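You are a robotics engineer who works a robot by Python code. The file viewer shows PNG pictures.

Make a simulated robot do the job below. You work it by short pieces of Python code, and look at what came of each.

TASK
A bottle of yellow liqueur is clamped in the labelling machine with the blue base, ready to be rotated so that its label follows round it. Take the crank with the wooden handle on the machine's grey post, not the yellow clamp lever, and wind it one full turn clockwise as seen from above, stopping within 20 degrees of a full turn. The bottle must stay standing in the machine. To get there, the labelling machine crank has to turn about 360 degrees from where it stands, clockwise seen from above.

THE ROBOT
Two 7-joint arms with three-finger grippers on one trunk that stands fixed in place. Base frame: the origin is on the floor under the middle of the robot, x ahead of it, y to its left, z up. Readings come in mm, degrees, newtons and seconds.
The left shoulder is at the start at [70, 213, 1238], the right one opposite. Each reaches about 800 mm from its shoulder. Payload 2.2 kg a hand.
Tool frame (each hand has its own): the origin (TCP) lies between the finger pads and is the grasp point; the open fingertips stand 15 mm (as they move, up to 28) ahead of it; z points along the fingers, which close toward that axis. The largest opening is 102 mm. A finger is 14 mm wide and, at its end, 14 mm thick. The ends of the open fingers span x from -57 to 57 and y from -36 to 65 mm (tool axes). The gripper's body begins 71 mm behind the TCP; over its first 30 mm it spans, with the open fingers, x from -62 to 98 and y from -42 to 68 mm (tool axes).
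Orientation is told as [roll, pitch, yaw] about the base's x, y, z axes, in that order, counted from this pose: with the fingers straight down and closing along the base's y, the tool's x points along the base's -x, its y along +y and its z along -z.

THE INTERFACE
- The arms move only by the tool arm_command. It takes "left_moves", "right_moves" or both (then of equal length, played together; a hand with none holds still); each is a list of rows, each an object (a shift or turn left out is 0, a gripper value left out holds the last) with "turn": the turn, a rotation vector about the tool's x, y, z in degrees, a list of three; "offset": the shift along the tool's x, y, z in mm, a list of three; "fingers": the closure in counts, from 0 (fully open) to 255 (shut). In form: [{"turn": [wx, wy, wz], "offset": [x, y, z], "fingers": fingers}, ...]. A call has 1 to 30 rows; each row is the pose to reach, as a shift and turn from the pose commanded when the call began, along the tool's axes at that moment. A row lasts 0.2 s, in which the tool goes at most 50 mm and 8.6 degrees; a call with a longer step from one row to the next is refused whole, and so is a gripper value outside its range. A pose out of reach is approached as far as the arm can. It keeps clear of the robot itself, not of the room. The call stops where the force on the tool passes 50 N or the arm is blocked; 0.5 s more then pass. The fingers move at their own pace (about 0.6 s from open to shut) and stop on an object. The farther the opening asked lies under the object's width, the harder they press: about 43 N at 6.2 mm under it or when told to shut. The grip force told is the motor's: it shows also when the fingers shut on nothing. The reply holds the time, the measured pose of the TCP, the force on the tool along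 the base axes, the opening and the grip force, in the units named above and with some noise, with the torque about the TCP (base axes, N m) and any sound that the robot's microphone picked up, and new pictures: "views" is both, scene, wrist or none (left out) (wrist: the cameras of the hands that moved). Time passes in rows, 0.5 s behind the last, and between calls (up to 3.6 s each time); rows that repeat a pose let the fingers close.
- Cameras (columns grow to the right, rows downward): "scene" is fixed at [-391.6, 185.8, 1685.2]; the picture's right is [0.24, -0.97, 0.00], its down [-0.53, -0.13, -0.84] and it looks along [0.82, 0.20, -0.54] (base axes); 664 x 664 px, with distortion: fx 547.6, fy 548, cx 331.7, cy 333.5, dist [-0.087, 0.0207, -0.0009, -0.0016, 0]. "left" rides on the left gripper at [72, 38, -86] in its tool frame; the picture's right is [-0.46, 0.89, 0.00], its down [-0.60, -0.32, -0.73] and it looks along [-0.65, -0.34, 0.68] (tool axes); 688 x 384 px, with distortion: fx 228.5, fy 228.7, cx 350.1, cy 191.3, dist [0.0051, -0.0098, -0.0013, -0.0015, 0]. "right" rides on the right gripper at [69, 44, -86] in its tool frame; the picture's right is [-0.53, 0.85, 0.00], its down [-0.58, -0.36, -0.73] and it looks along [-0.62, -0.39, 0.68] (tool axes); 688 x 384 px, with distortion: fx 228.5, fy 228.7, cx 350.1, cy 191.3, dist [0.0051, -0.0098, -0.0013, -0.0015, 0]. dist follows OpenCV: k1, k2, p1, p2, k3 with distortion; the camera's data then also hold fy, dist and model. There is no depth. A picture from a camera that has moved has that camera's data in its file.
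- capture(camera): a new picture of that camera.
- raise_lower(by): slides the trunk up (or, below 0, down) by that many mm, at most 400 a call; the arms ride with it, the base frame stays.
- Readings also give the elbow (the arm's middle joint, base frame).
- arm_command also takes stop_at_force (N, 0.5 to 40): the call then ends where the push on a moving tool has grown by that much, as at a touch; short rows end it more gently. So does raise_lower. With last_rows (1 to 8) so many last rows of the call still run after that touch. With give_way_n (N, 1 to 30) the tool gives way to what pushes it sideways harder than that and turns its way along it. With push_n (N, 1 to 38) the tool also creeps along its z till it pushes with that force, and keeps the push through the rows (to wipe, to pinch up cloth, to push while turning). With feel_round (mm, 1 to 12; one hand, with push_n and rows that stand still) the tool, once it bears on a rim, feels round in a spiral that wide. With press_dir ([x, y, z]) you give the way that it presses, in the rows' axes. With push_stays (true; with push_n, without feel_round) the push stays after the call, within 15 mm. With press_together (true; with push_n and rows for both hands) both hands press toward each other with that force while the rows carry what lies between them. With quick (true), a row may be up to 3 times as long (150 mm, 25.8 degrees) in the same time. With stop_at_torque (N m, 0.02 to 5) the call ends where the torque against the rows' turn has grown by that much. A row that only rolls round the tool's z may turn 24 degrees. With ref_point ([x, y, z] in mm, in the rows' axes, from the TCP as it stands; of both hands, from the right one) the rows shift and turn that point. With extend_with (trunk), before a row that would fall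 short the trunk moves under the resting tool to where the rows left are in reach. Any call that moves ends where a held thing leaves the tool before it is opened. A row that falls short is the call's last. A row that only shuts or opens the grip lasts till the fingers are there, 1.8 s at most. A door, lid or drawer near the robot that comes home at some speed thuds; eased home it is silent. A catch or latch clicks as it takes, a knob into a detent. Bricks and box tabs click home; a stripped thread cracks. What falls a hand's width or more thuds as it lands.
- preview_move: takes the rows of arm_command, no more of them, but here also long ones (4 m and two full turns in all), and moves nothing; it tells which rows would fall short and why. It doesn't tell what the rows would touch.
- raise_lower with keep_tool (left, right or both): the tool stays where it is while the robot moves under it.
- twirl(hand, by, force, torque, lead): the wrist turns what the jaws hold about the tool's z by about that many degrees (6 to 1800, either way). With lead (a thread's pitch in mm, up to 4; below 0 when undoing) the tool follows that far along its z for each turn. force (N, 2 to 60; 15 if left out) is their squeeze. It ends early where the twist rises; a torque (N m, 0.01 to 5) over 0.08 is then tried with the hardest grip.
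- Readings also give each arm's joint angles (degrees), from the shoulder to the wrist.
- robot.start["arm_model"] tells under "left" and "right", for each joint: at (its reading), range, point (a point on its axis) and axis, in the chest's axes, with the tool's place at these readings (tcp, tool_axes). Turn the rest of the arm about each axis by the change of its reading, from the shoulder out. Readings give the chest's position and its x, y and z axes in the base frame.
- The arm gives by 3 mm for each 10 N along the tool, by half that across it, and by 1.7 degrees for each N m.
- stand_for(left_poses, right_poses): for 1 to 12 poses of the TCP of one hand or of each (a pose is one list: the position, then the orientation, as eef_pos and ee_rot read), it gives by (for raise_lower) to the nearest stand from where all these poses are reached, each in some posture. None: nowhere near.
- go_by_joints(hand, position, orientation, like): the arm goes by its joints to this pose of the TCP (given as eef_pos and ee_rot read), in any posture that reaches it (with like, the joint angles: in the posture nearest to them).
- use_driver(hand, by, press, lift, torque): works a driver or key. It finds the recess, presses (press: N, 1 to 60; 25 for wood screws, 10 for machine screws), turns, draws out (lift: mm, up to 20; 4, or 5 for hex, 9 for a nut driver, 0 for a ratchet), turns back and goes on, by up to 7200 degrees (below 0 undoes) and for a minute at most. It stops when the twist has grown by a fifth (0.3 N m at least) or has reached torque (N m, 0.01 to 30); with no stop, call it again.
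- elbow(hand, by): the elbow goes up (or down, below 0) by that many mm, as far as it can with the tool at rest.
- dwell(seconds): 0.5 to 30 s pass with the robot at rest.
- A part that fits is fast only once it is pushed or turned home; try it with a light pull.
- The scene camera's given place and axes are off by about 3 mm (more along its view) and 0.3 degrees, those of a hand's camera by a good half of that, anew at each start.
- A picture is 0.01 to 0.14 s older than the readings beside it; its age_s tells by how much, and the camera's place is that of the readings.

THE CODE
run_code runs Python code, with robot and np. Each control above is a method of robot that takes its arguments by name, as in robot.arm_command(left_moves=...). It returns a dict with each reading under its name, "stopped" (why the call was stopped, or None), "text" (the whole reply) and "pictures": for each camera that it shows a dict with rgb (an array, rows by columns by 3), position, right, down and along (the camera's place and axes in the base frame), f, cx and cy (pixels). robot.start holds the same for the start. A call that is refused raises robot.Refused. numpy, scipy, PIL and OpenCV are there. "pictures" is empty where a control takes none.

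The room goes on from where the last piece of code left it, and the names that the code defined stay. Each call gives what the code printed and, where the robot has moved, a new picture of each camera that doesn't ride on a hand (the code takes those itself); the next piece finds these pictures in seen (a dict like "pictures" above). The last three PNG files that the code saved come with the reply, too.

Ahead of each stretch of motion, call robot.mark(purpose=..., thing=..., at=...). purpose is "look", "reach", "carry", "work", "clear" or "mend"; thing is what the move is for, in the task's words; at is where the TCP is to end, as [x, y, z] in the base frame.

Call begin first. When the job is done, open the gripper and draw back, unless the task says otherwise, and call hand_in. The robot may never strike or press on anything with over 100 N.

Request:
begin()

```text
The code runs in /workdir/runs/start0.
time: 0.0
left_eef_pos: [77.7, 570.5, 1278.0]
left_ee_rot: [0.0, 0.0, 0.0]
left_ft_force: [-0.6, 0.2, 0.2]
left_moment: [0.01, 0.01, -0.01]
left_width: 99.9
left_gripper_force: 0.0
left_joint angles: [143.5, 18.7, 61.9, 93.6, 40.2, 90.3, 54.4]
left_elbow: [224.4, 336.7, 1470.0]
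right_eef_pos: [412.2, 33.2, 1403.1]
right_ee_rot: [0.1, 0.0, -0.1]
right_ft_force: [0.9, -0.4, 1.1]
right_moment: [0.0, 0.02, 0.02]
right_width: 99.8
right_gripper_force: 0.0
right_joint angles: [146.7, -9.9, -116.1, 37.7, 151.6, -115.2, 48.3]
right_elbow: [243.6, -136.1, 1475.1]
trunk travel left (down, up): [-775.0, 165.0]
chest position: [-0.6, 0.5, 1239.1]
chest axes: [[1.0, 0.0, 0.0], [0.0, 1.0, 0.0], [0.0, 0.0, 1.0]]
at 0 s; pictures: scene
```

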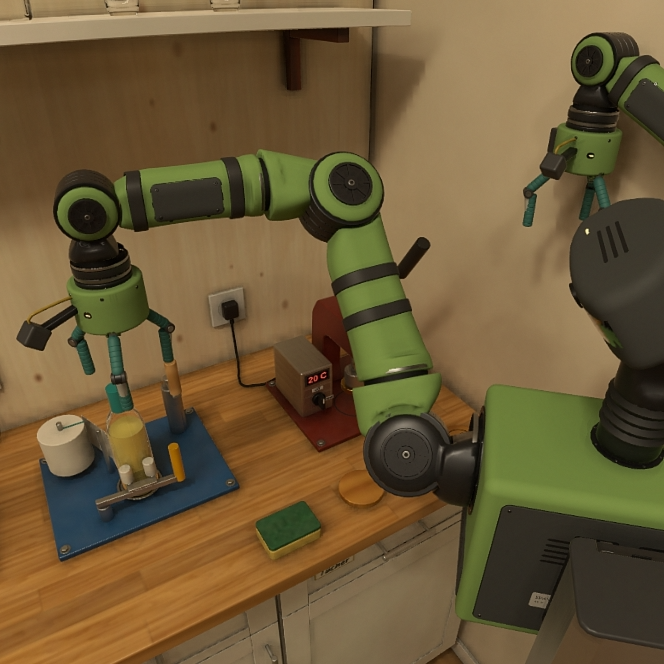

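```python
from PIL import Image
import cv2, json
print(robot.start.keys())
print(robot.start['arm_model'])
def save(p,name,scale=1,crop=None):
    im=Image.fromarray(p['rgb'])
    if crop: im=im.crop(crop)
    if scale!=1: im=im.resize((int(im.width*scale),int(im.height*scale)),Image.LANCZOS)
    im.save(name)
S0=robot.capture(camera='scene')['pictures']['scene']
L0=robot.capture(camera='left')['pictures']['left']
R0=robot.capture(camera='right')['pictures']['right']
print({k:v for k,v in L0.items() if k!='rgb'})
print({k:v for k,v in S0.items() if k!='rgb'})
save(S0,'s.png',4,(20,330,260,580))
save(L0,'l.png',2)
save(R0,'r.png',2)
```

```text
dict_keys(['stopped', 'text', 'time', 'left_eef_pos', 'left_ee_rot', 'left_ft_force', 'left_moment', 'left_width', 'left_gripper_force', 'left_joint angles', 'left_elbow', 'right_eef_pos', 'right_ee_rot', 'right_ft_force', 'right_moment', 'right_width', 'right_gripper_force', 'right_joint angles', 'right_elbow', 'trunk travel left (down, up)', 'chest position', 'chest axes', 'pictures', 'arm_model'])
{'left': {'at': [143.51, 18.65, 61.85, 93.62, 40.21, 90.3, 54.45], 'range': [[-66.0, 170.0], [-23.0, 147.0], [-147.0, 147.0], [2.0, 144.0], [-164.0, 164.0], [-115.0, 115.0], [-172.0, 172.0]], 'point': [[70.0, 146.2, 0.0], [70.0, 213.3, 0.0], [121.0, 242.2, 68.9], [224.2, 333.8, 231.3], [187.6, 416.9, 253.7], [77.5, 570.9, 254.8], [77.5, 570.9, 199.8]], 'axis': [[0.0, -1.0, 0.0], [-0.804, 0.0, 0.5946], [-0.5634, -0.3199, -0.7618], [-0.6192, -0.447, 0.6456], [0.5815, -0.8135, -0.0056], [-0.8135, -0.5815, 0.0], [0.0002, -0.0002, 1.0]], 'slides': [False, False, False, False, False, False, False], 'tcp': [77.5, 571.0, 41.3], 'tool_axes': [[-1.0, 0.0, 0.0002], [0.0, 1.0, 0.0002], [-0.0002, 0.0002, -1.0]]}, 'right': {'at': [146.69, -9.87, -116.14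, 37.67, 151.64, -115.16, 48.33], 'range': [[-66.0, 170.0], [-23.0, 147.0], [-147.0, 147.0], [2.0, 144.0], [-164.0, 164.0], [-115.0, 115.0], [-172.0, 172.0]], 'point': [[70.0, -146.2, 0.0], [70.0, -213.3, 0.0], [119.0, -197.8, 74.5], [241.4, -136.1, 237.7], [298.0, -93.0, 298.4], [411.9, 35.0, 378.9], [411.9, 35.0, 323.9]], 'axis': [[0.0, -1.0, 0.0], [0.8357, 0.0, -0.5492], [0.5411, 0.1715, 0.8233], [-0.7917, 0.4341, 0.4299], [0.6016, 0.6762, 0.4252], [0.7471, -0.6647, 0.0], [0.0, 0.0, -1.0]], 'slides': [False, False, False, False, False, False, False], 'tcp': [411.9, 35.0, 165.4], 'tool_axes': [[-1.0, -0.0001, 0.0], [-0.0001, 1.0, 0.0], [0.0, 0.0, -1.0]]}}
{'position': array([   5.1,  610. , 1365.4]), 'right': array([0.4644, 0.8857, 0.0014]), 'down': array([ 0.6033, -0.3175,  0.7316]), 'along': array([ 0.6483, -0.3389, -0.6817]), 'f': 228.5, 'cx': 350.1, 'cy': 191.3, 'fy': 228.7, 'dist': array([ 0.0051, -0.0098, -0.0013, -0.0015,  0.    ]), 'model': 'radial', 'age_s': 0.022}
{'position': array([-391.6,  185.8, 1685.2]), 'right': array([ 0.2434, -0.9699,  0.    ]), 'down': array([-0.5256, -0.1319, -0.8405]), 'along': array([ 0.8152,  0.2046, -0.5419]), 'f': 547.6, 'cx': 331.7, 'cy': 333.5, 'fy': 548.0, 'dist': array([-0.087 ,  0.0207, -0.0009, -0.0016,  0.    ]), 'model': 'radial', 'age_s': 0.042}
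at 0 s; pictures: s.png, l.png, r.png
```

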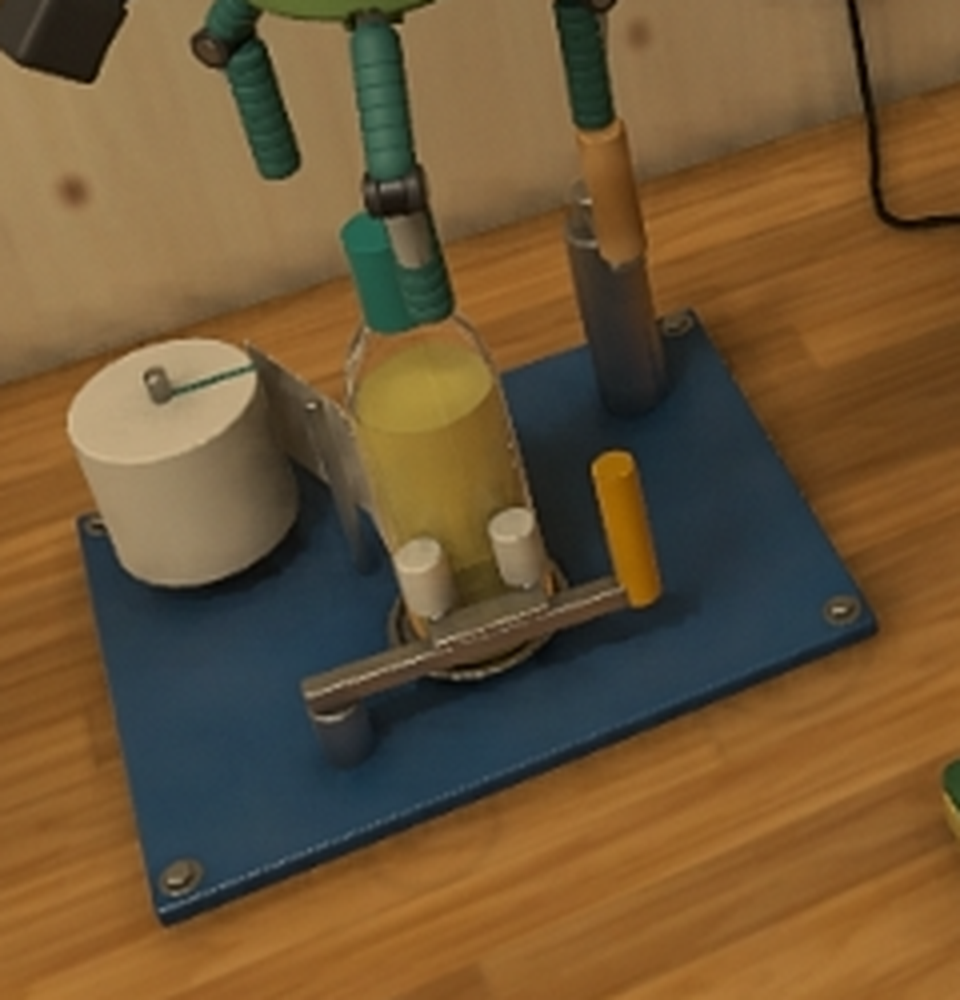

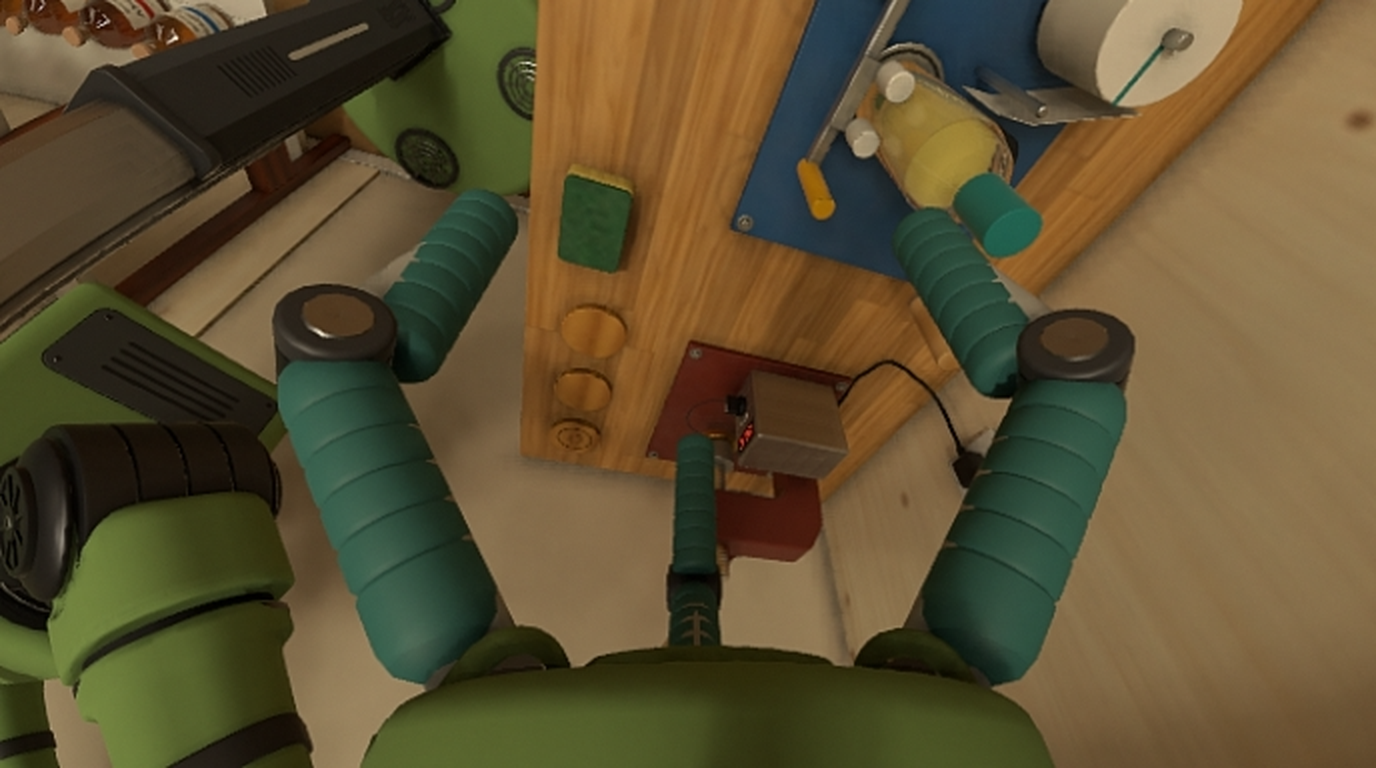

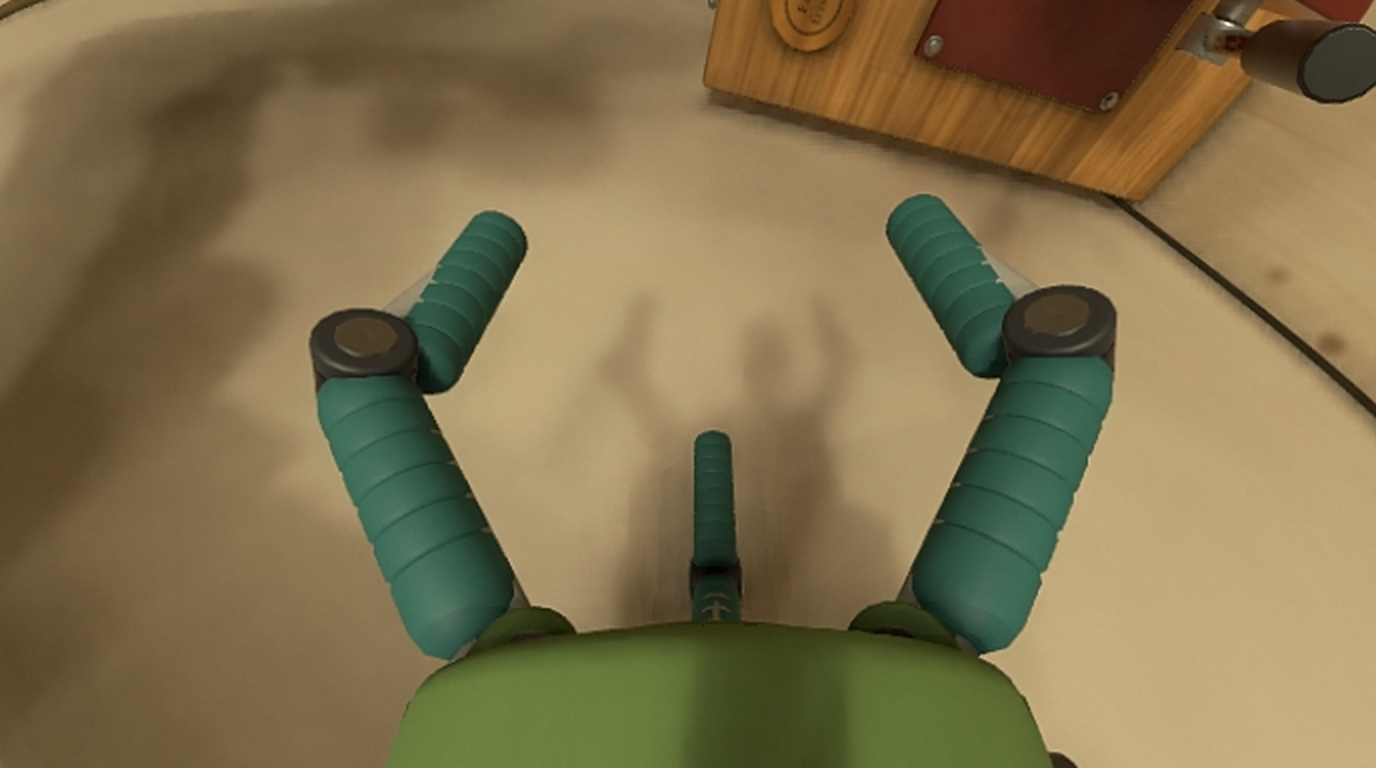

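```python
def K(p): return np.array([[p['f'],0,p['cx']],[0,p.get('fy',p['f']),p['cy']],[0,0,1.]])
def Rm(p):
    M=np.array([p['right'],p['down'],p['along']],float).T
    u,s,vt=np.linalg.svd(M); return u@vt
def ray(p,uv):
    n=cv2.undistortPoints(np.array([[uv]],float),K(p),np.array(p['dist'],float))[0,0]
    d=Rm(p)@np.array([n[0],n[1],1]); return np.array(p['position'],float),d/np.linalg.norm(d)
def proj(p,X):
    X=np.atleast_2d(np.array(X,float)); c=(X-p['position'])@Rm(p)
    uv,_=cv2.projectPoints(c,np.zeros(3),np.zeros(3),K(p),np.array(p['dist'],float)); return uv[:,0]
def tri(*obs):
    A=np.zeros((3,3));b=np.zeros(3);rs=[]
    for p,uv in obs:
        o,d=ray(p,uv);M=np.eye(3)-np.outer(d,d);A+=M;b+=M@o;rs.append((o,M))
    X=np.linalg.solve(A,b); return X,[round(float(np.linalg.norm(M@(X-o))),1) for o,M in rs]
def onz(p,uv,z):
    o,d=ray(p,uv); return o+d*(z-o[2])/d[2]
sc=lambda x,y:(20+x/4-.5,330+y/4-.5)
lc=lambda x,y:(x/2-.5,y/2-.5)
for n,a,b in [('bolt',(841,608),(744,222)),('yellow',(613,464),(822,208)),('cap',(372,232),(1012,231)),('rollpin',(155,376),(1180,40)),('roller1',(419,553),(899,85)),('roller2',(512,523),(864,143)),('corner',(877,622),(731,229))]:
    print(n,tri((S0,sc(*a)),(L0,lc(*b))))
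save(S0,'s.png',10,(140,345,210,445))
save(L0,'l.png',5,(400,70,600,230))
```

```text
bolt (array([239.17198262, 539.6006366 , 907.5803734 ]), [0.6, 0.6])
yellow (array([ 200.17666848,  616.03404165, 1018.32246945]), [0.2, 0.2])
cap (array([ 198.59388681,  704.60305979, 1129.87131706]), [0.9, 0.9])
rollpin (array([ 199.28356949,  851.10873333, 1014.70606326]), [0.9, 0.9])
roller1 (array([154.42804826, 691.35195774, 988.96165758]), [1.2, 1.2])
roller2 (array([180.92202293, 660.40228039, 989.63850033]), [0.5, 0.5])
corner (array([242.60030523, 523.09701881, 900.31899476]), [0.5, 0.5])
at 0 s; pictures: s.png, l.png
```

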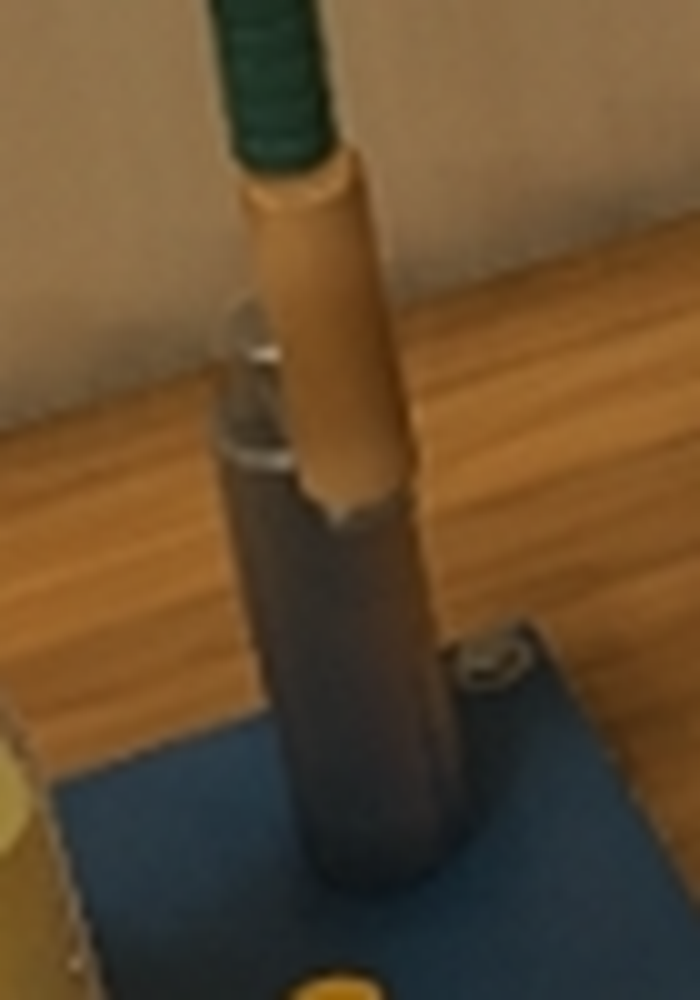

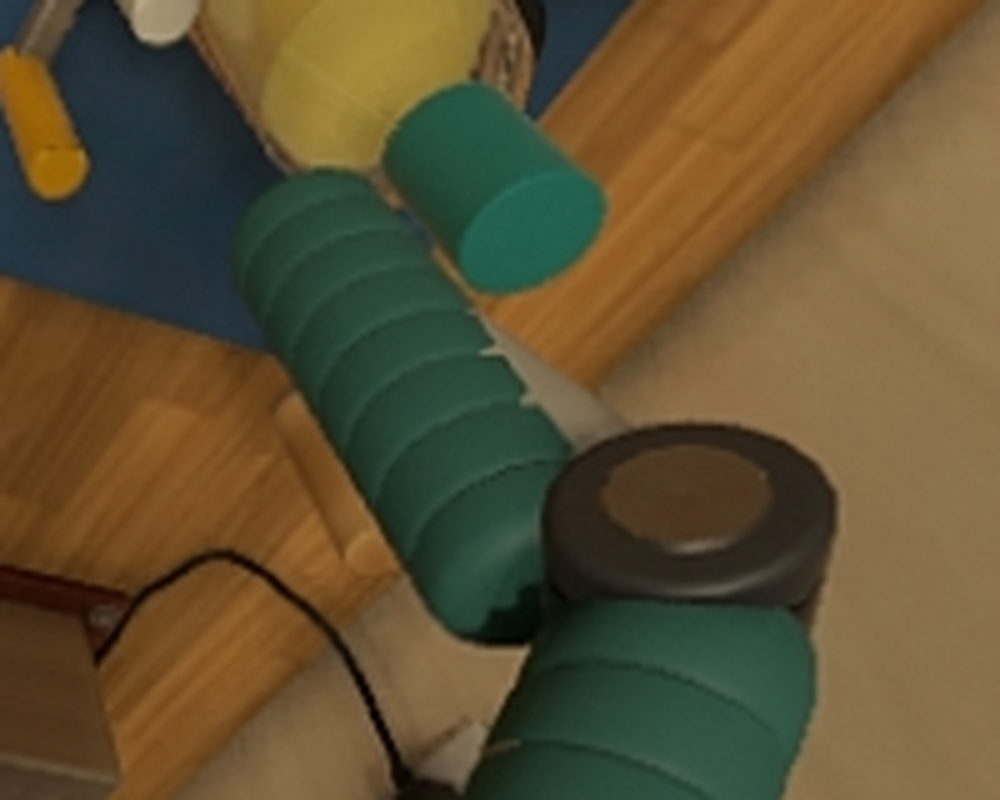

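```python
s2=lambda x,y:(140+x/10-.5,345+y/10-.5)
l2=lambda x,y:(400+x/5-.5,70+y/5-.5)
print('handle top',tri((S0,s2(298,172)),(L0,l2(374,552))))
print('handle bot',tri((S0,s2(355,478)),(L0,l2(305,412))))
for z in (900,905,910): print('post base',z,onz(S0,s2(385,828),z))
for z in range(1000,1070,10): print('post top',z,onz(S0,s2(285,420),z), 'hub',onz(S0,s2(265,325),z))
for n,a in [('b1',(841,608)),('b2',(678,322)),('b3',(180,875)),('b4',(97,524))]: print(n,onz(S0,sc(*a),907.5))
```

```text
handle top (array([ 315.31012928,  666.77568501, 1108.29120539]), [1.4, 1.4])
handle bot (array([ 318.02534613,  669.11710697, 1034.84638636]), [1.6, 1.6])
post base 900 [357.49769202 707.20830653 900.        ]
post base 905 [352.72758445 703.88808043 905.        ]
post base 910 [347.95747689 700.56785434 910.        ]
post top 1000 [ 366.90179529  717.12188239 1000.        ] hub [ 394.53112213  736.50736406 1000.        ]
post top 1010 [ 355.83200843  709.36762258 1010.        ] hub [ 383.05810517  728.47018712 1010.        ]
post top 1020 [ 344.76222158  701.61336276 1020.        ] hub [ 371.58508821  720.43301018 1020.        ]
post top 1030 [ 333.69243472  693.85910295 1030.        ] hub [ 360.11207125  712.39583324 1030.        ]
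post top 1040 [ 322.62264787  686.10484314 1040.        ] hub [ 348.63905429  704.35865629 1040.        ]
post top 1050 [ 311.55286102  678.35058333 1050.        ] hub [ 337.16603733  696.32147935 1050.        ]
post top 1060 [ 300.48307416  670.59632351 1060.        ] hub [ 325.69302037  688.28430241 1060.        ]
b1 [239.97493646 539.52192024 907.5       ]
b2 [406.50423557 704.68643557 907.5       ]
b3 [ 31.2131173  749.25962575 907.5       ]
b4 [193.65792484 915.57473396 907.5       ]
at 0 s; pictures: none, as the robot has not moved
```

```python
from scipy.spatial.transform import Rotation as Rot
for a in [(0,385),(300,297),(640,190),(960,88)]: 
    X=onz(S0,sc(*a),897); print('back edge',X,(X[0]+X[1])/2**.5)
AM=robot.start['arm_model']['left']
def fk(q,chest=np.array([-0.6,0.5,1239.1]),pts=False):
    T=np.eye(4);P=[]
    for i in range(7):
        a=np.array(AM['axis'][i]);a=a/np.linalg.norm(a);p=np.array(AM['point'][i])
        P.append(T[:3,:3]@p+T[:3,3]+chest)
        R=Rot.from_rotvec(a*np.radians(q[i]-AM['at'][i])).as_matrix()
        Ti=np.eye(4);Ti[:3,:3]=R;Ti[:3,3]=p-R@p;T=T@Ti
    pos=T[:3,:3]@np.array(AM['tcp'])+T[:3,3]+chest; R=T[:3,:3]@np.array(AM['tool_axes']).T
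    return (pos,R,np.array(P)) if pts else (pos,R)
for e in (2,10,20,30,40,50,60,93):
    q=list(AM['at']);q[3]=e;_,_,P=fk(q,pts=True);print(e,np.linalg.norm(P[5]-P[1]))
Rz0=np.diag([-1.,1,-1])
def R_of(rpy): return Rot.from_euler('xyz',rpy,degrees=True).as_matrix()@Rz0
def rpy_of(R): return Rot.from_matrix(R@Rz0.T).as_euler('xyz',degrees=True)
C=np.array([351,703.]);r=50
d=C-np.array([70,213]);d/=np.linalg.norm(d);print(d)
def Rtilt(t,yaw,d=d):
    ax=np.cross([0,0,-1],[d[0],d[1],0])
    return Rot.from_rotvec(ax*np.radians(t)).as_matrix()@R_of([0,0,yaw])
for t in (0,8,12,16,20):
    poses=[[C[0]+r*np.cos(a),C[1]+r*np.sin(a),1085]+list(rpy_of(Rtilt(t,0))) for a in np.radians(np.arange(0,360,30))]
    o=robot.stand_for(left_poses=[[float(x) for x in p] for p in poses]); print(t,o['text'])
save(S0,'s.png',2,(0,0,450,450))
```

```text
back edge [ 274.66627327 1045.40094159  897.        ] 933.4284792487394
back edge [382.01052273 928.69562069 897.        ] 926.8092021538362
back edge [520.8253716  787.84562875 897.        ] 925.3701386856496
back edge [668.16786416 640.08822231 897.        ] 925.076750273365
2 580.8530195056484
10 582.7441919573668
20 581.1222747933333
30 575.084756239402
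40 564.6778122990518
50 549.9810604026262
60 531.1069918863765
93 441.2185032021434
[0.49747294 0.8674795 ]
0 by: None
8 by: None
12 by: None
16 by: None
20 by: 0.0
at 0 s; pictures: scene, s.png
```

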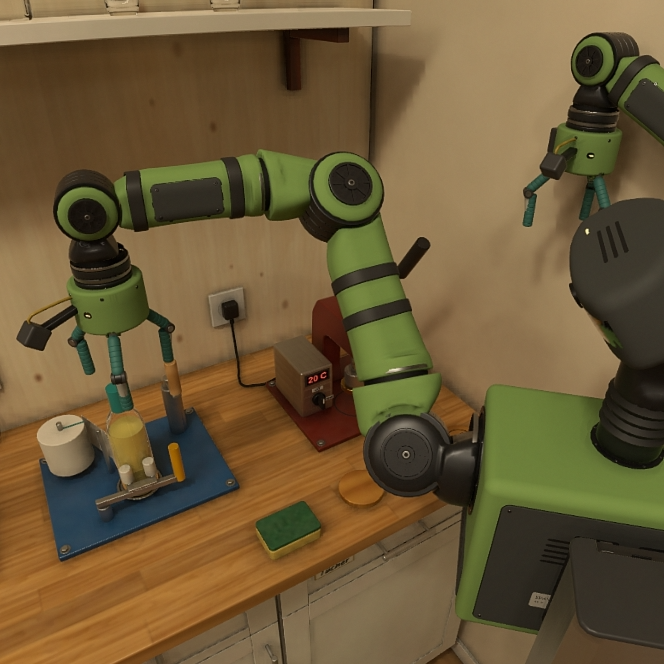

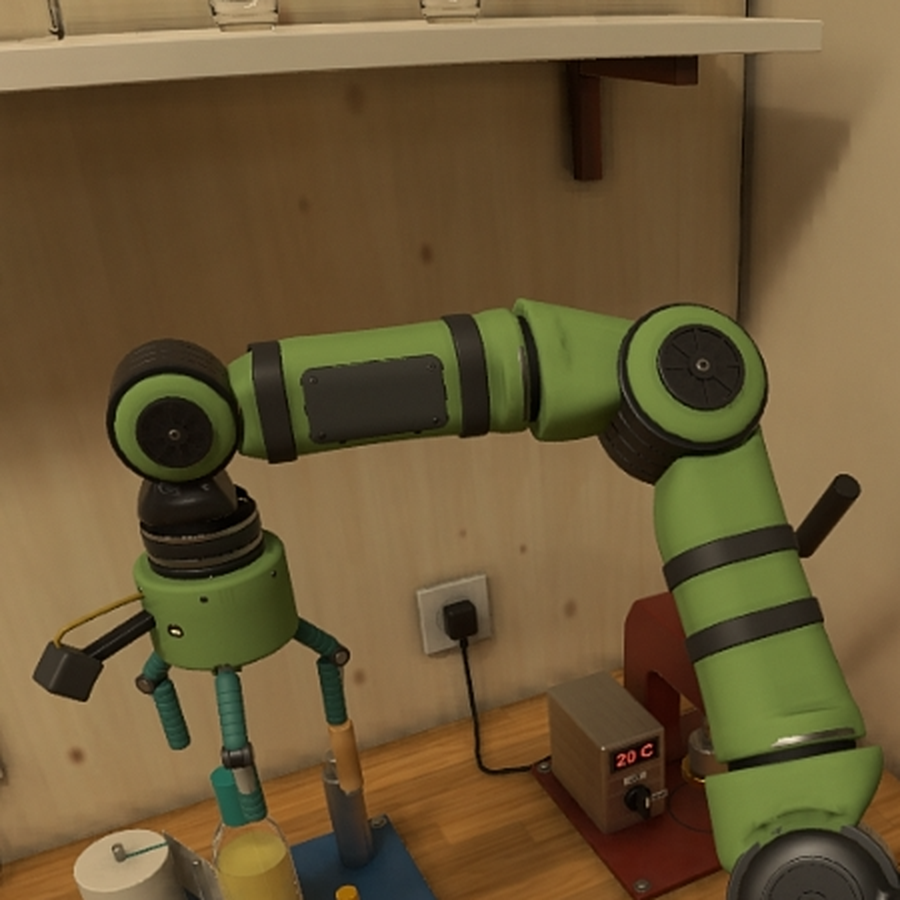

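```python
cmdP=np.array(robot.start['left_eef_pos'],float);cmdR=R_of(robot.start['left_ee_rot'])
def rows_of(poses,P=None,R=None):
    P=cmdP if P is None else P; R=cmdR if R is None else R
    out=[]
    for ps in poses:
        row={'offset':[float(x) for x in R.T@(np.array(ps[0])-P)],'turn':[float(x) for x in Rot.from_matrix(R.T@ps[1]).as_rotvec(degrees=True)]}
        if len(ps)>2 and ps[2] is not None: row['fingers']=int(round(ps[2]))
        out.append(row)
    return out
H=np.array([316,667.]);a0=np.arctan2(*(H-C)[::-1]);print(np.degrees(a0),np.linalg.norm(H-C))
for yaw in (-60,0):
  for t in (10,13,16,19,22):
    R=Rtilt(t,yaw)
    poses=[([H[0],H[1],1180],R),([H[0],H[1],1095],R)]+[([C[0]+r*np.cos(a0-a),C[1]+r*np.sin(a0-a),1095],R) for a in np.radians(np.arange(15,361,15))]
    o=robot.preview_move(left_moves=rows_of(poses)); print(yaw,t,o['text'])
print(o.keys())
```

```text
-134.19307054489764 50.20956084253277
-60 10 every row is in reach
-60 13 every row is in reach
-60 16 every row is in reach
-60 19 every row is in reach
-60 22 every row is in reach
0 10 every row is in reach
0 13 every row is in reach
0 16 every row is in reach
0 19 every row is in reach
0 22 every row is in reach
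dict_keys(['stopped', 'text', 'every row is in reach', 'pictures'])
at 0 s; pictures: scene
```

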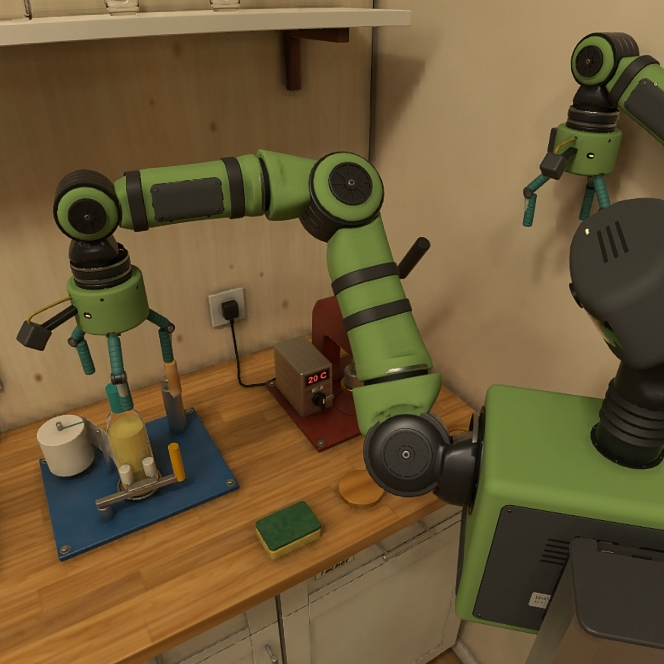

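```python
for t in (0,4,7):
    R=Rtilt(t,-60)
    poses=[([H[0],H[1],1180],R),([H[0],H[1],1095],R)]+[([C[0]+r*np.cos(a0-a),C[1]+r*np.sin(a0-a),1095],R) for a in np.radians(np.arange(15,361,15))]
    o=robot.preview_move(left_moves=rows_of(poses)); print(t,o['text'][:600])
def ik(P,R,q):
    q=np.array(q,float)
    for it in range(200):
        p,Rc=fk(q);e=np.r_[P-p,200*Rot.from_matrix(R@Rc.T).as_rotvec()]
        if np.linalg.norm(e)<.05:break
        J=np.zeros((6,7))
        for i in range(7):
            q2=q.copy();q2[i]+=.01;p2,R2=fk(q2);J[:,i]=np.r_[p2-p,200*Rot.from_matrix(R2@Rc.T).as_rotvec()]/.01
        dq=J.T@np.linalg.solve(J@J.T+.05*np.eye(6),e);q+=dq*min(1,3/np.abs(dq).max())
    return q,np.linalg.norm(e)
R=Rtilt(15,-60);q=AM['at']
for P in [[H[0],H[1],1180],[H[0],H[1],1095]]+[[C[0]+r*np.cos(a0-a),C[1]+r*np.sin(a0-a),1095] for a in np.radians(np.arange(45,361,45))]:
    q,e=ik(np.array(P),R,q);print(np.round(P),q.round(),round(e,2),fk(q,pts=True)[2][3].round())
# what would the hand camera see from above the handle
def camat(P,R):
    R0=R_of(robot.start['left_ee_rot']);P0=np.array(robot.start['left_eef_pos'])
    p=dict(L0);T=R@R0.T
    for k in('right','down','along'):p[k]=T@L0[k]
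    p['position']=P+T@(L0['position']-P0);return p
for z in (1150,1170,1200):
    p=camat(np.array([H[0]-8,H[1]-14,z]),R);print(z,proj(p,[[316,667,1108],[316,667,1035],[351,703,1040],[351,703,905],[198,704,1130]]).round()*2)
```

```text
0 left hand would fall short: row 9, 10, 11, 12, 13, 14, 15, 16, 17, 18 (row 9: the arm is stretched; short by 14.0 mm and 0.0 degrees; another posture of the arm reaches the last pose; with extend_with the robot looks for a place from which the rows are in reach)
4 left hand would fall short: row 10, 11, 12, 13, 14, 15, 16 (row 10: the arm is stretched; short by 9.0 mm and 0.0 degrees; another posture of the arm reaches the last pose; with extend_with the robot looks for a place from which the rows are in reach)
7 left hand would fall short: row 11, 12, 13, 14, 15 (row 11: the arm is stretched; short by 5.0 mm and 0.0 degrees; another posture of the arm reaches the last pose; with extend_with the robot looks for a place from which the rows are in reach)
[ 316.  667. 1180.] [132.  20.  97.  79.  55.  66.  26.] 0.02 [ 276.  342. 1420.]
[ 316.  667. 1095.] [127.  23. 106.  86.  61.  55.  20.] 0.0 [ 288.  355. 1394.]
[ 301.  702. 1095.] [126.  29. 104.  77.  59.  57.  21.] 0.01 [ 274.  386. 1381.]
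[ 315.  738. 1095.] [122.  37. 104.  62.  58.  62.  27.] 0.03 [ 263.  416. 1354.]
[ 350.  753. 1095.] [117.  41. 106.  46.  57.  67.  37.] 0.0 [ 259.  434. 1326.]
[ 386.  739. 1095.] [114.  39. 108.  43.  57.  68.  42.] 0.03 [ 271.  426. 1319.]
[ 401.  704. 1095.] [116.  30. 108.  56.  58.  65.  40.] 0.05 [ 295.  390. 1338.]
[ 387.  668. 1095.] [120.  22. 109.  72.  60.  60.  33.] 0.0 [ 307.  353. 1365.]
[ 352.  653. 1095.] [124.  19. 108.  84.  61.  56.  26.] 0.0 [ 302.  340. 1387.]
[ 316.  667. 1095.] [127.  23. 106.  86.  60.  55.  20.] 0.0 [ 288.  355. 1395.]
1150 [[704. 248.]
 [680. 198.]
 [766. 108.]
 [712.  94.]
 [162. 120.]]
1170 [[696. 232.]
 [676. 188.]
 [754. 104.]
 [708.  92.]
 [228. 110.]]
1200 [[686. 210.]
 [670. 176.]
 [740. 100.]
 [702.  90.]
 [298. 102.]]
at 0 s; pictures: scene
```

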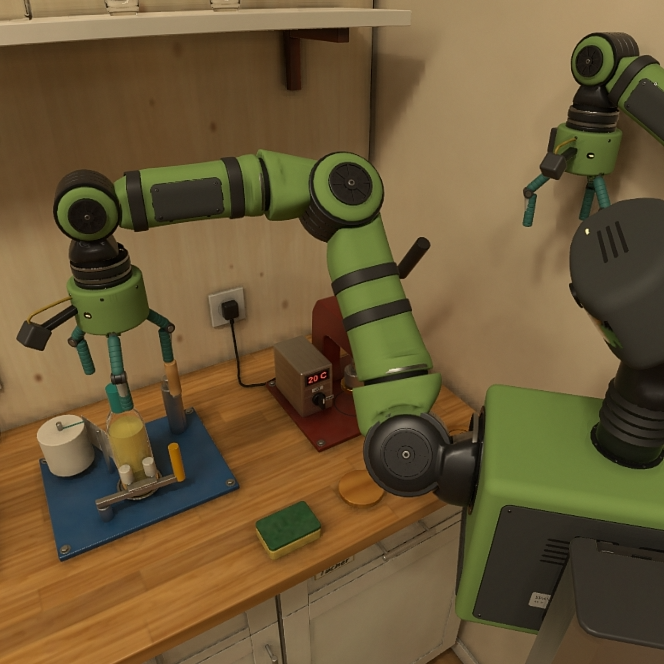

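```python
RG=Rtilt(14,-60)
def slerp(Ra,Rb,s): return Ra@Rot.from_rotvec(Rot.from_matrix(Ra.T@Rb).as_rotvec()*s).as_matrix()
def go(poses,**kw):
    global cmdP,cmdR
    o=robot.arm_command(left_moves=rows_of(poses),**kw)
    if o['stopped'] is None: cmdP=np.array(poses[-1][0],float);cmdR=poses[-1][1]
    print(o['text']);return o
ss=lambda s:s*s*(3-2*s)
P1=np.array([308,654,1160.]);P0=cmdP.copy();Rs=cmdR.copy()
Pm=np.array([270,610,1262.])
N=13;poses=[]
for i in range(1,N+1):
    s=ss(i/N);poses.append(((1-s)**2*P0+2*s*(1-s)*Pm+s*s*P1,slerp(Rs,RG,s),70*s))
print(max(np.linalg.norm(poses[i+1][0]-poses[i][0]) for i in range(N-1)))
robot.mark(purpose='reach',thing='wooden handle of the crank',at=[float(x) for x in P1])
o=go(poses)
L1=robot.capture(camera='left')['pictures']['left'];S1=robot.capture(camera='scene')['pictures']['scene']
save(L1,'l.png',2);save(S1,'s.png',8,(120,320,230,445));save(L1,'l2.png',6,(290,10,440,160))
```

```text
33.34136953260394
time: 3.1
left_eef_pos: [309.4, 655.6, 1158.2]
left_ee_rot: [12.3, 7.0, -59.3]
left_ft_force: [-0.6, -0.3, -0.5]
left_moment: [0.0, -0.02, -0.02]
left_width: 72.0
left_gripper_force: 0.1
left_joint angles: [130.4, 18.3, 97.8, 84.4, 57.3, 64.5, 22.3]
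left_elbow: [283.2, 336.4, 1418.0]
right_eef_pos: [412.2, 33.2, 1403.2]
right_ee_rot: [0.1, 0.0, -0.1]
right_ft_force: [-0.1, -0.3, 0.0]
right_moment: [0.03, -0.03, 0.03]
right_width: 99.8
right_gripper_force: 0.1
right_joint angles: [146.7, -9.7, -116.1, 38.0, 151.7, -115.0, 48.4]
right_elbow: [241.9, -137.2, 1474.3]
left joints allow a turn about the tool's z of: [240.0, -150.0]
trunk travel left (down, up): [-775.0, 165.0]
chest position: [1.1, 0.4, 1238.3]
chest axes: [[1.0, 0.0, 0.0], [0.0, 1.0, -0.0001], [0.0, 0.0001, 1.0]]
at 3 s; pictures: scene, l.png, s.png, l2.png
```

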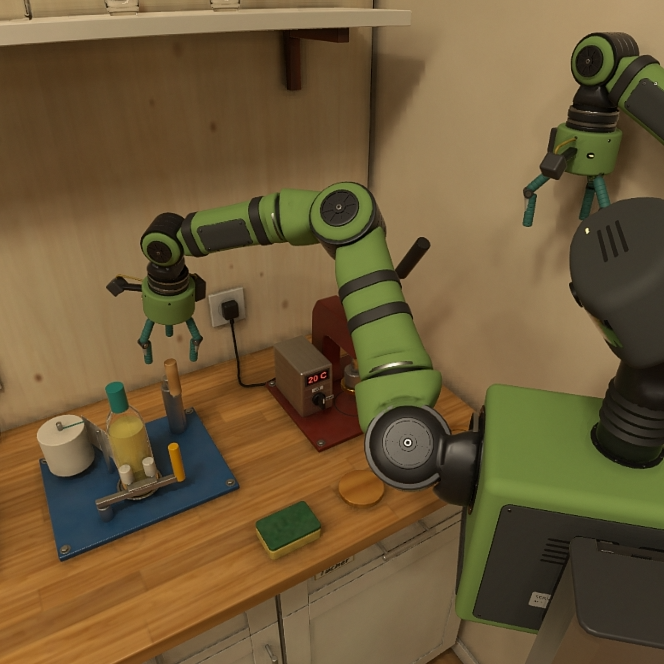

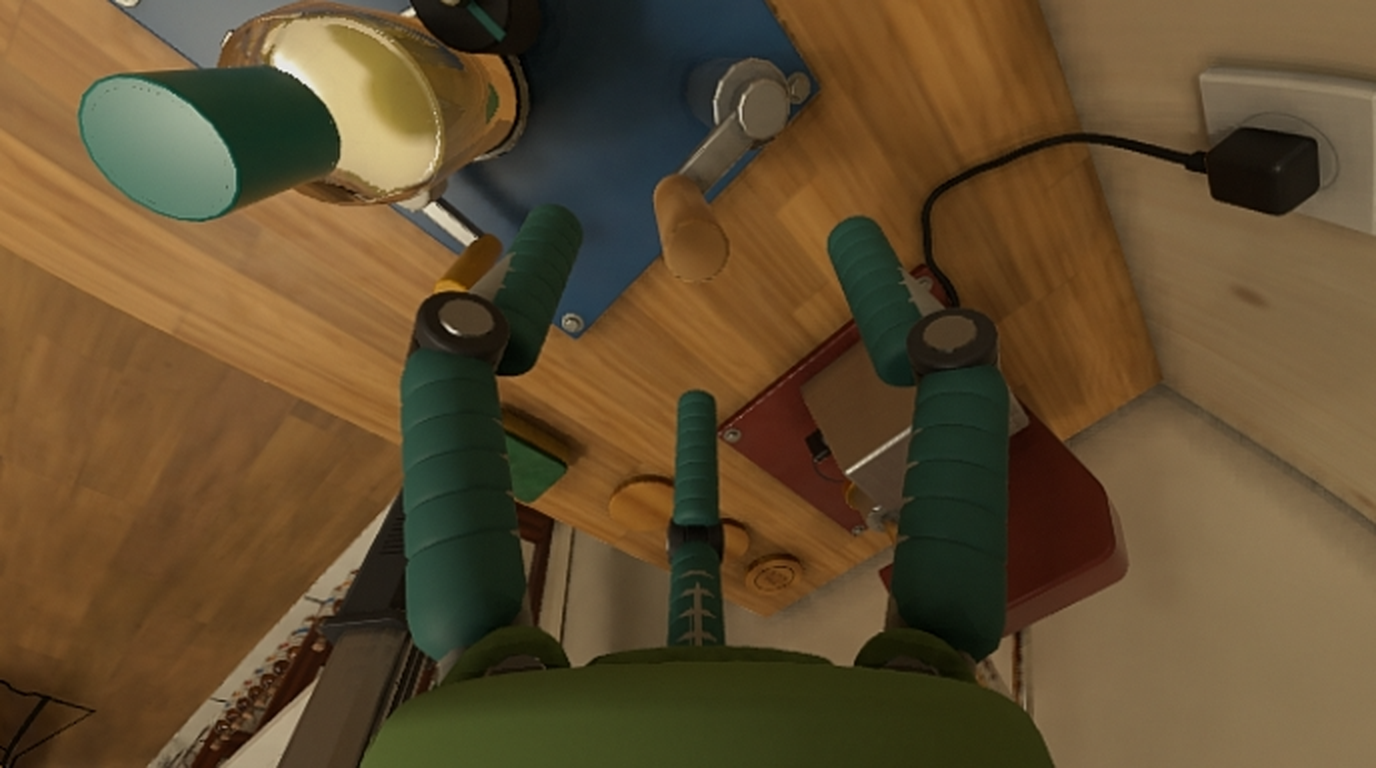

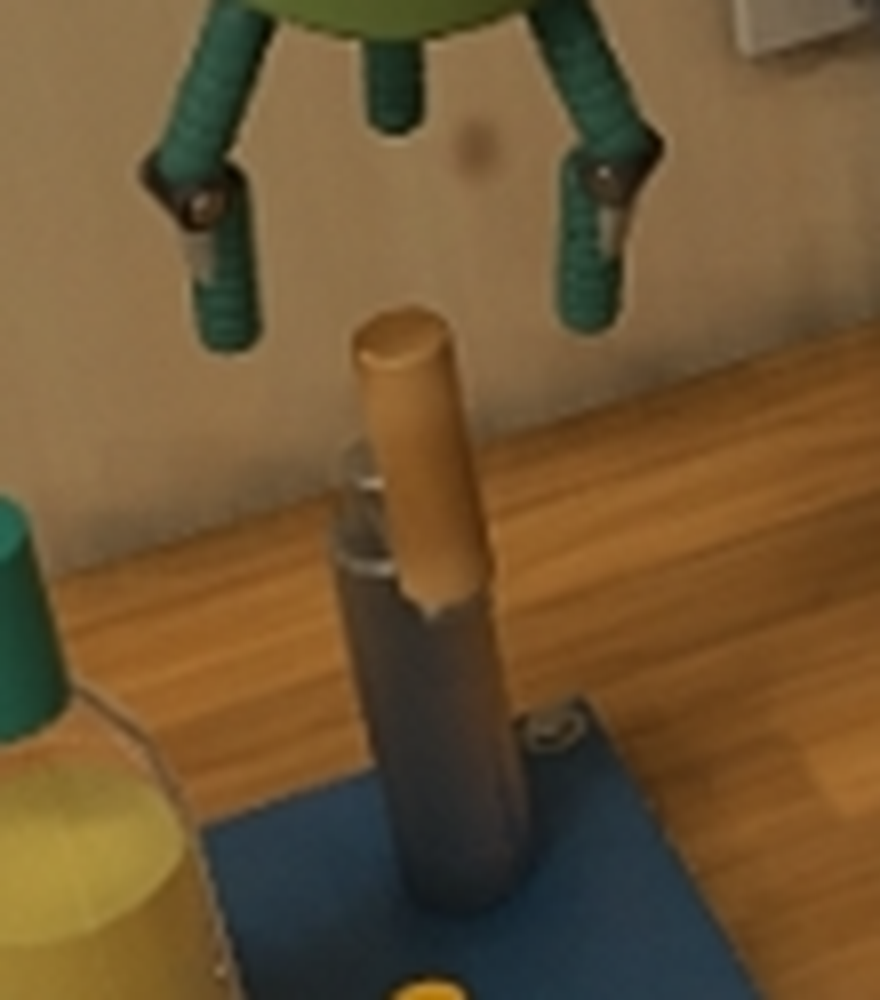

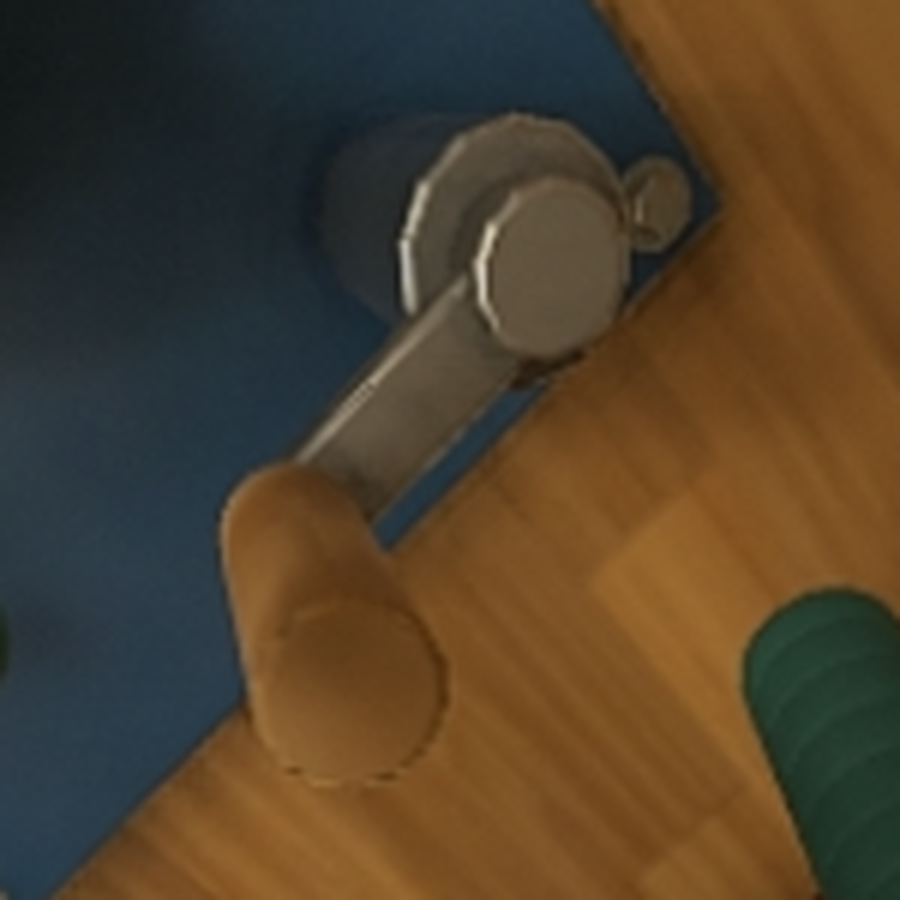

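```python
s3=lambda x,y:(120+x/8-.5,320+y/8-.5)
l3=lambda x,y:(290+x/6-.5,10+y/6-.5)
ht=tri((S1,s3(402,338)),(L1,l3(352,692)));print('handle top',ht)
print('handle top 3',tri((S1,s3(402,338)),(L1,l3(352,692)),(L0,l2(374,552))))
print('handle bot',tri((S1,s3(446,580)),(L1,l3(293,535))))
print('hub top',tri((S1,s3(378,462)),(L1,l3(553,268))))
print('post top',tri((S1,s3(393,535)),(L1,l3(515,245))))
print('post base',tri((S1,s3(468,868)),(L1,l3(395,213))))
print('bolt',tri((S1,s3(555,727)),(L1,l3(657,203))))
print('bolt1',tri((S1,sc(841,608)),(L1,lc(572,323)),(L0,lc(744,222))))
for z in (1030,1035,1040,1045): print(z,onz(L1,l3(553,268),z),onz(L1,l3(293,535),z))
z=ht[0][2];print('dia',np.linalg.norm(onz(L1,l3(257,692),z)-onz(L1,l3(447,692),z)),np.linalg.norm(onz(L1,l3(352,598),z)-onz(L1,l3(352,786),z)))
print('dia bot',np.linalg.norm(onz(L1,l3(221,535),1036)-onz(L1,l3(365,525),1036)))
```

```text
handle top (array([ 314.92315289,  665.99382195, 1107.04890539]), [0.2, 0.2])
handle top 3 (array([ 315.11707994,  666.30725343, 1108.36899895]), [1.3, 0.2, 1.5])
handle bot (array([ 314.35540778,  666.85515493, 1037.05043821]), [0.1, 0.1])
hub top (array([ 350.80222698,  703.36504535, 1038.44569505]), [0.8, 0.8])
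post top (array([ 350.87473271,  704.2804734 , 1015.17202615]), [0.1, 0.1])
post base (array([349.14635738, 702.98402952, 905.87695194]), [1.0, 1.0])
bolt (array([408.26931212, 706.6957099 , 904.30850481]), [0.3, 0.3])
bolt1 (array([238.00631939, 539.58205643, 908.92086903]), [1.0, 0.6, 0.5])
1030 [ 353.52854204  702.24350877 1030.        ] [ 315.05842113  665.14402583 1030.        ]
1035 [ 352.2593599   702.57225312 1035.        ] [ 314.62919796  666.28280256 1035.        ]
1040 [ 350.99017776  702.90099747 1040.        ] [ 314.19997479  667.42157929 1040.        ]
1045 [ 349.72099562  703.22974182 1045.        ] [ 313.77075162  668.56035601 1045.        ]
dia 21.660535625613072 21.527173982820152
dia bot 22.341531380275853
at 3 s; pictures: none, as the robot has not moved
```

```python
H=np.array([314.7,666.4]);C=np.array([350.8,703.5]);r=np.linalg.norm(H-C);a0=np.arctan2(*(H-C)[::-1])
cmdP=np.array(o['left_eef_pos'],float)
off=-1.2*d;ZG=1092.
PG=np.r_[H+off,ZG];P0=cmdP.copy();N=6;poses=[]
for i in range(1,N+1):
    s=ss(i/N);poses.append((P0+(PG-P0)*s,RG,70+(135-70)*i/N))
poses+=[(PG,RG,192),(PG,RG,192)]
robot.mark(purpose='reach',thing='wooden handle of the crank',at=[float(x) for x in PG])
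o=go(poses)
L2=robot.capture(camera='left')['pictures']['left'];S2=robot.capture(camera='scene')['pictures']['scene']
save(L2,'l.png',2);save(S2,'s.png',6,(90,300,240,470))
```

```text
time: 5.4
left_eef_pos: [313.5, 664.8, 1094.1]
left_ee_rot: [12.2, 7.0, -59.3]
left_ft_force: [0.3, 0.6, 1.6]
left_mean force: [0.88, 0.55, 0.7]
left_moment: [0.04, 0.04, 0.04]
left_width: 23.4
left_gripper_force: 3.9
left_joint angles: [125.4, 22.3, 104.1, 85.4, 62.2, 57.4, 19.3]
left_elbow: [296.0, 354.9, 1389.0]
right_eef_pos: [412.4, 33.2, 1403.0]
right_ee_rot: [0.1, 0.0, -0.1]
right_ft_force: [0.4, 1.1, 0.2]
right_mean force: [-0.56, 0.32, 0.19]
right_moment: [0.01, 0.02, 0.0]
right_width: 99.8
right_gripper_force: 0.1
right_joint angles: [146.7, -9.7, -116.1, 38.0, 151.7, -115.0, 48.4]
right_elbow: [241.9, -137.2, 1474.3]
left joints allow a turn about the tool's z of: [250.0, -150.0]
trunk travel left (down, up): [-775.0, 165.0]
chest position: [1.3, 0.3, 1238.3]
chest axes: [[1.0, 0.0, -0.0002], [0.0, 1.0, 0.0], [0.0002, 0.0, 1.0]]
at 5 s; pictures: scene, l.png, s.png
```

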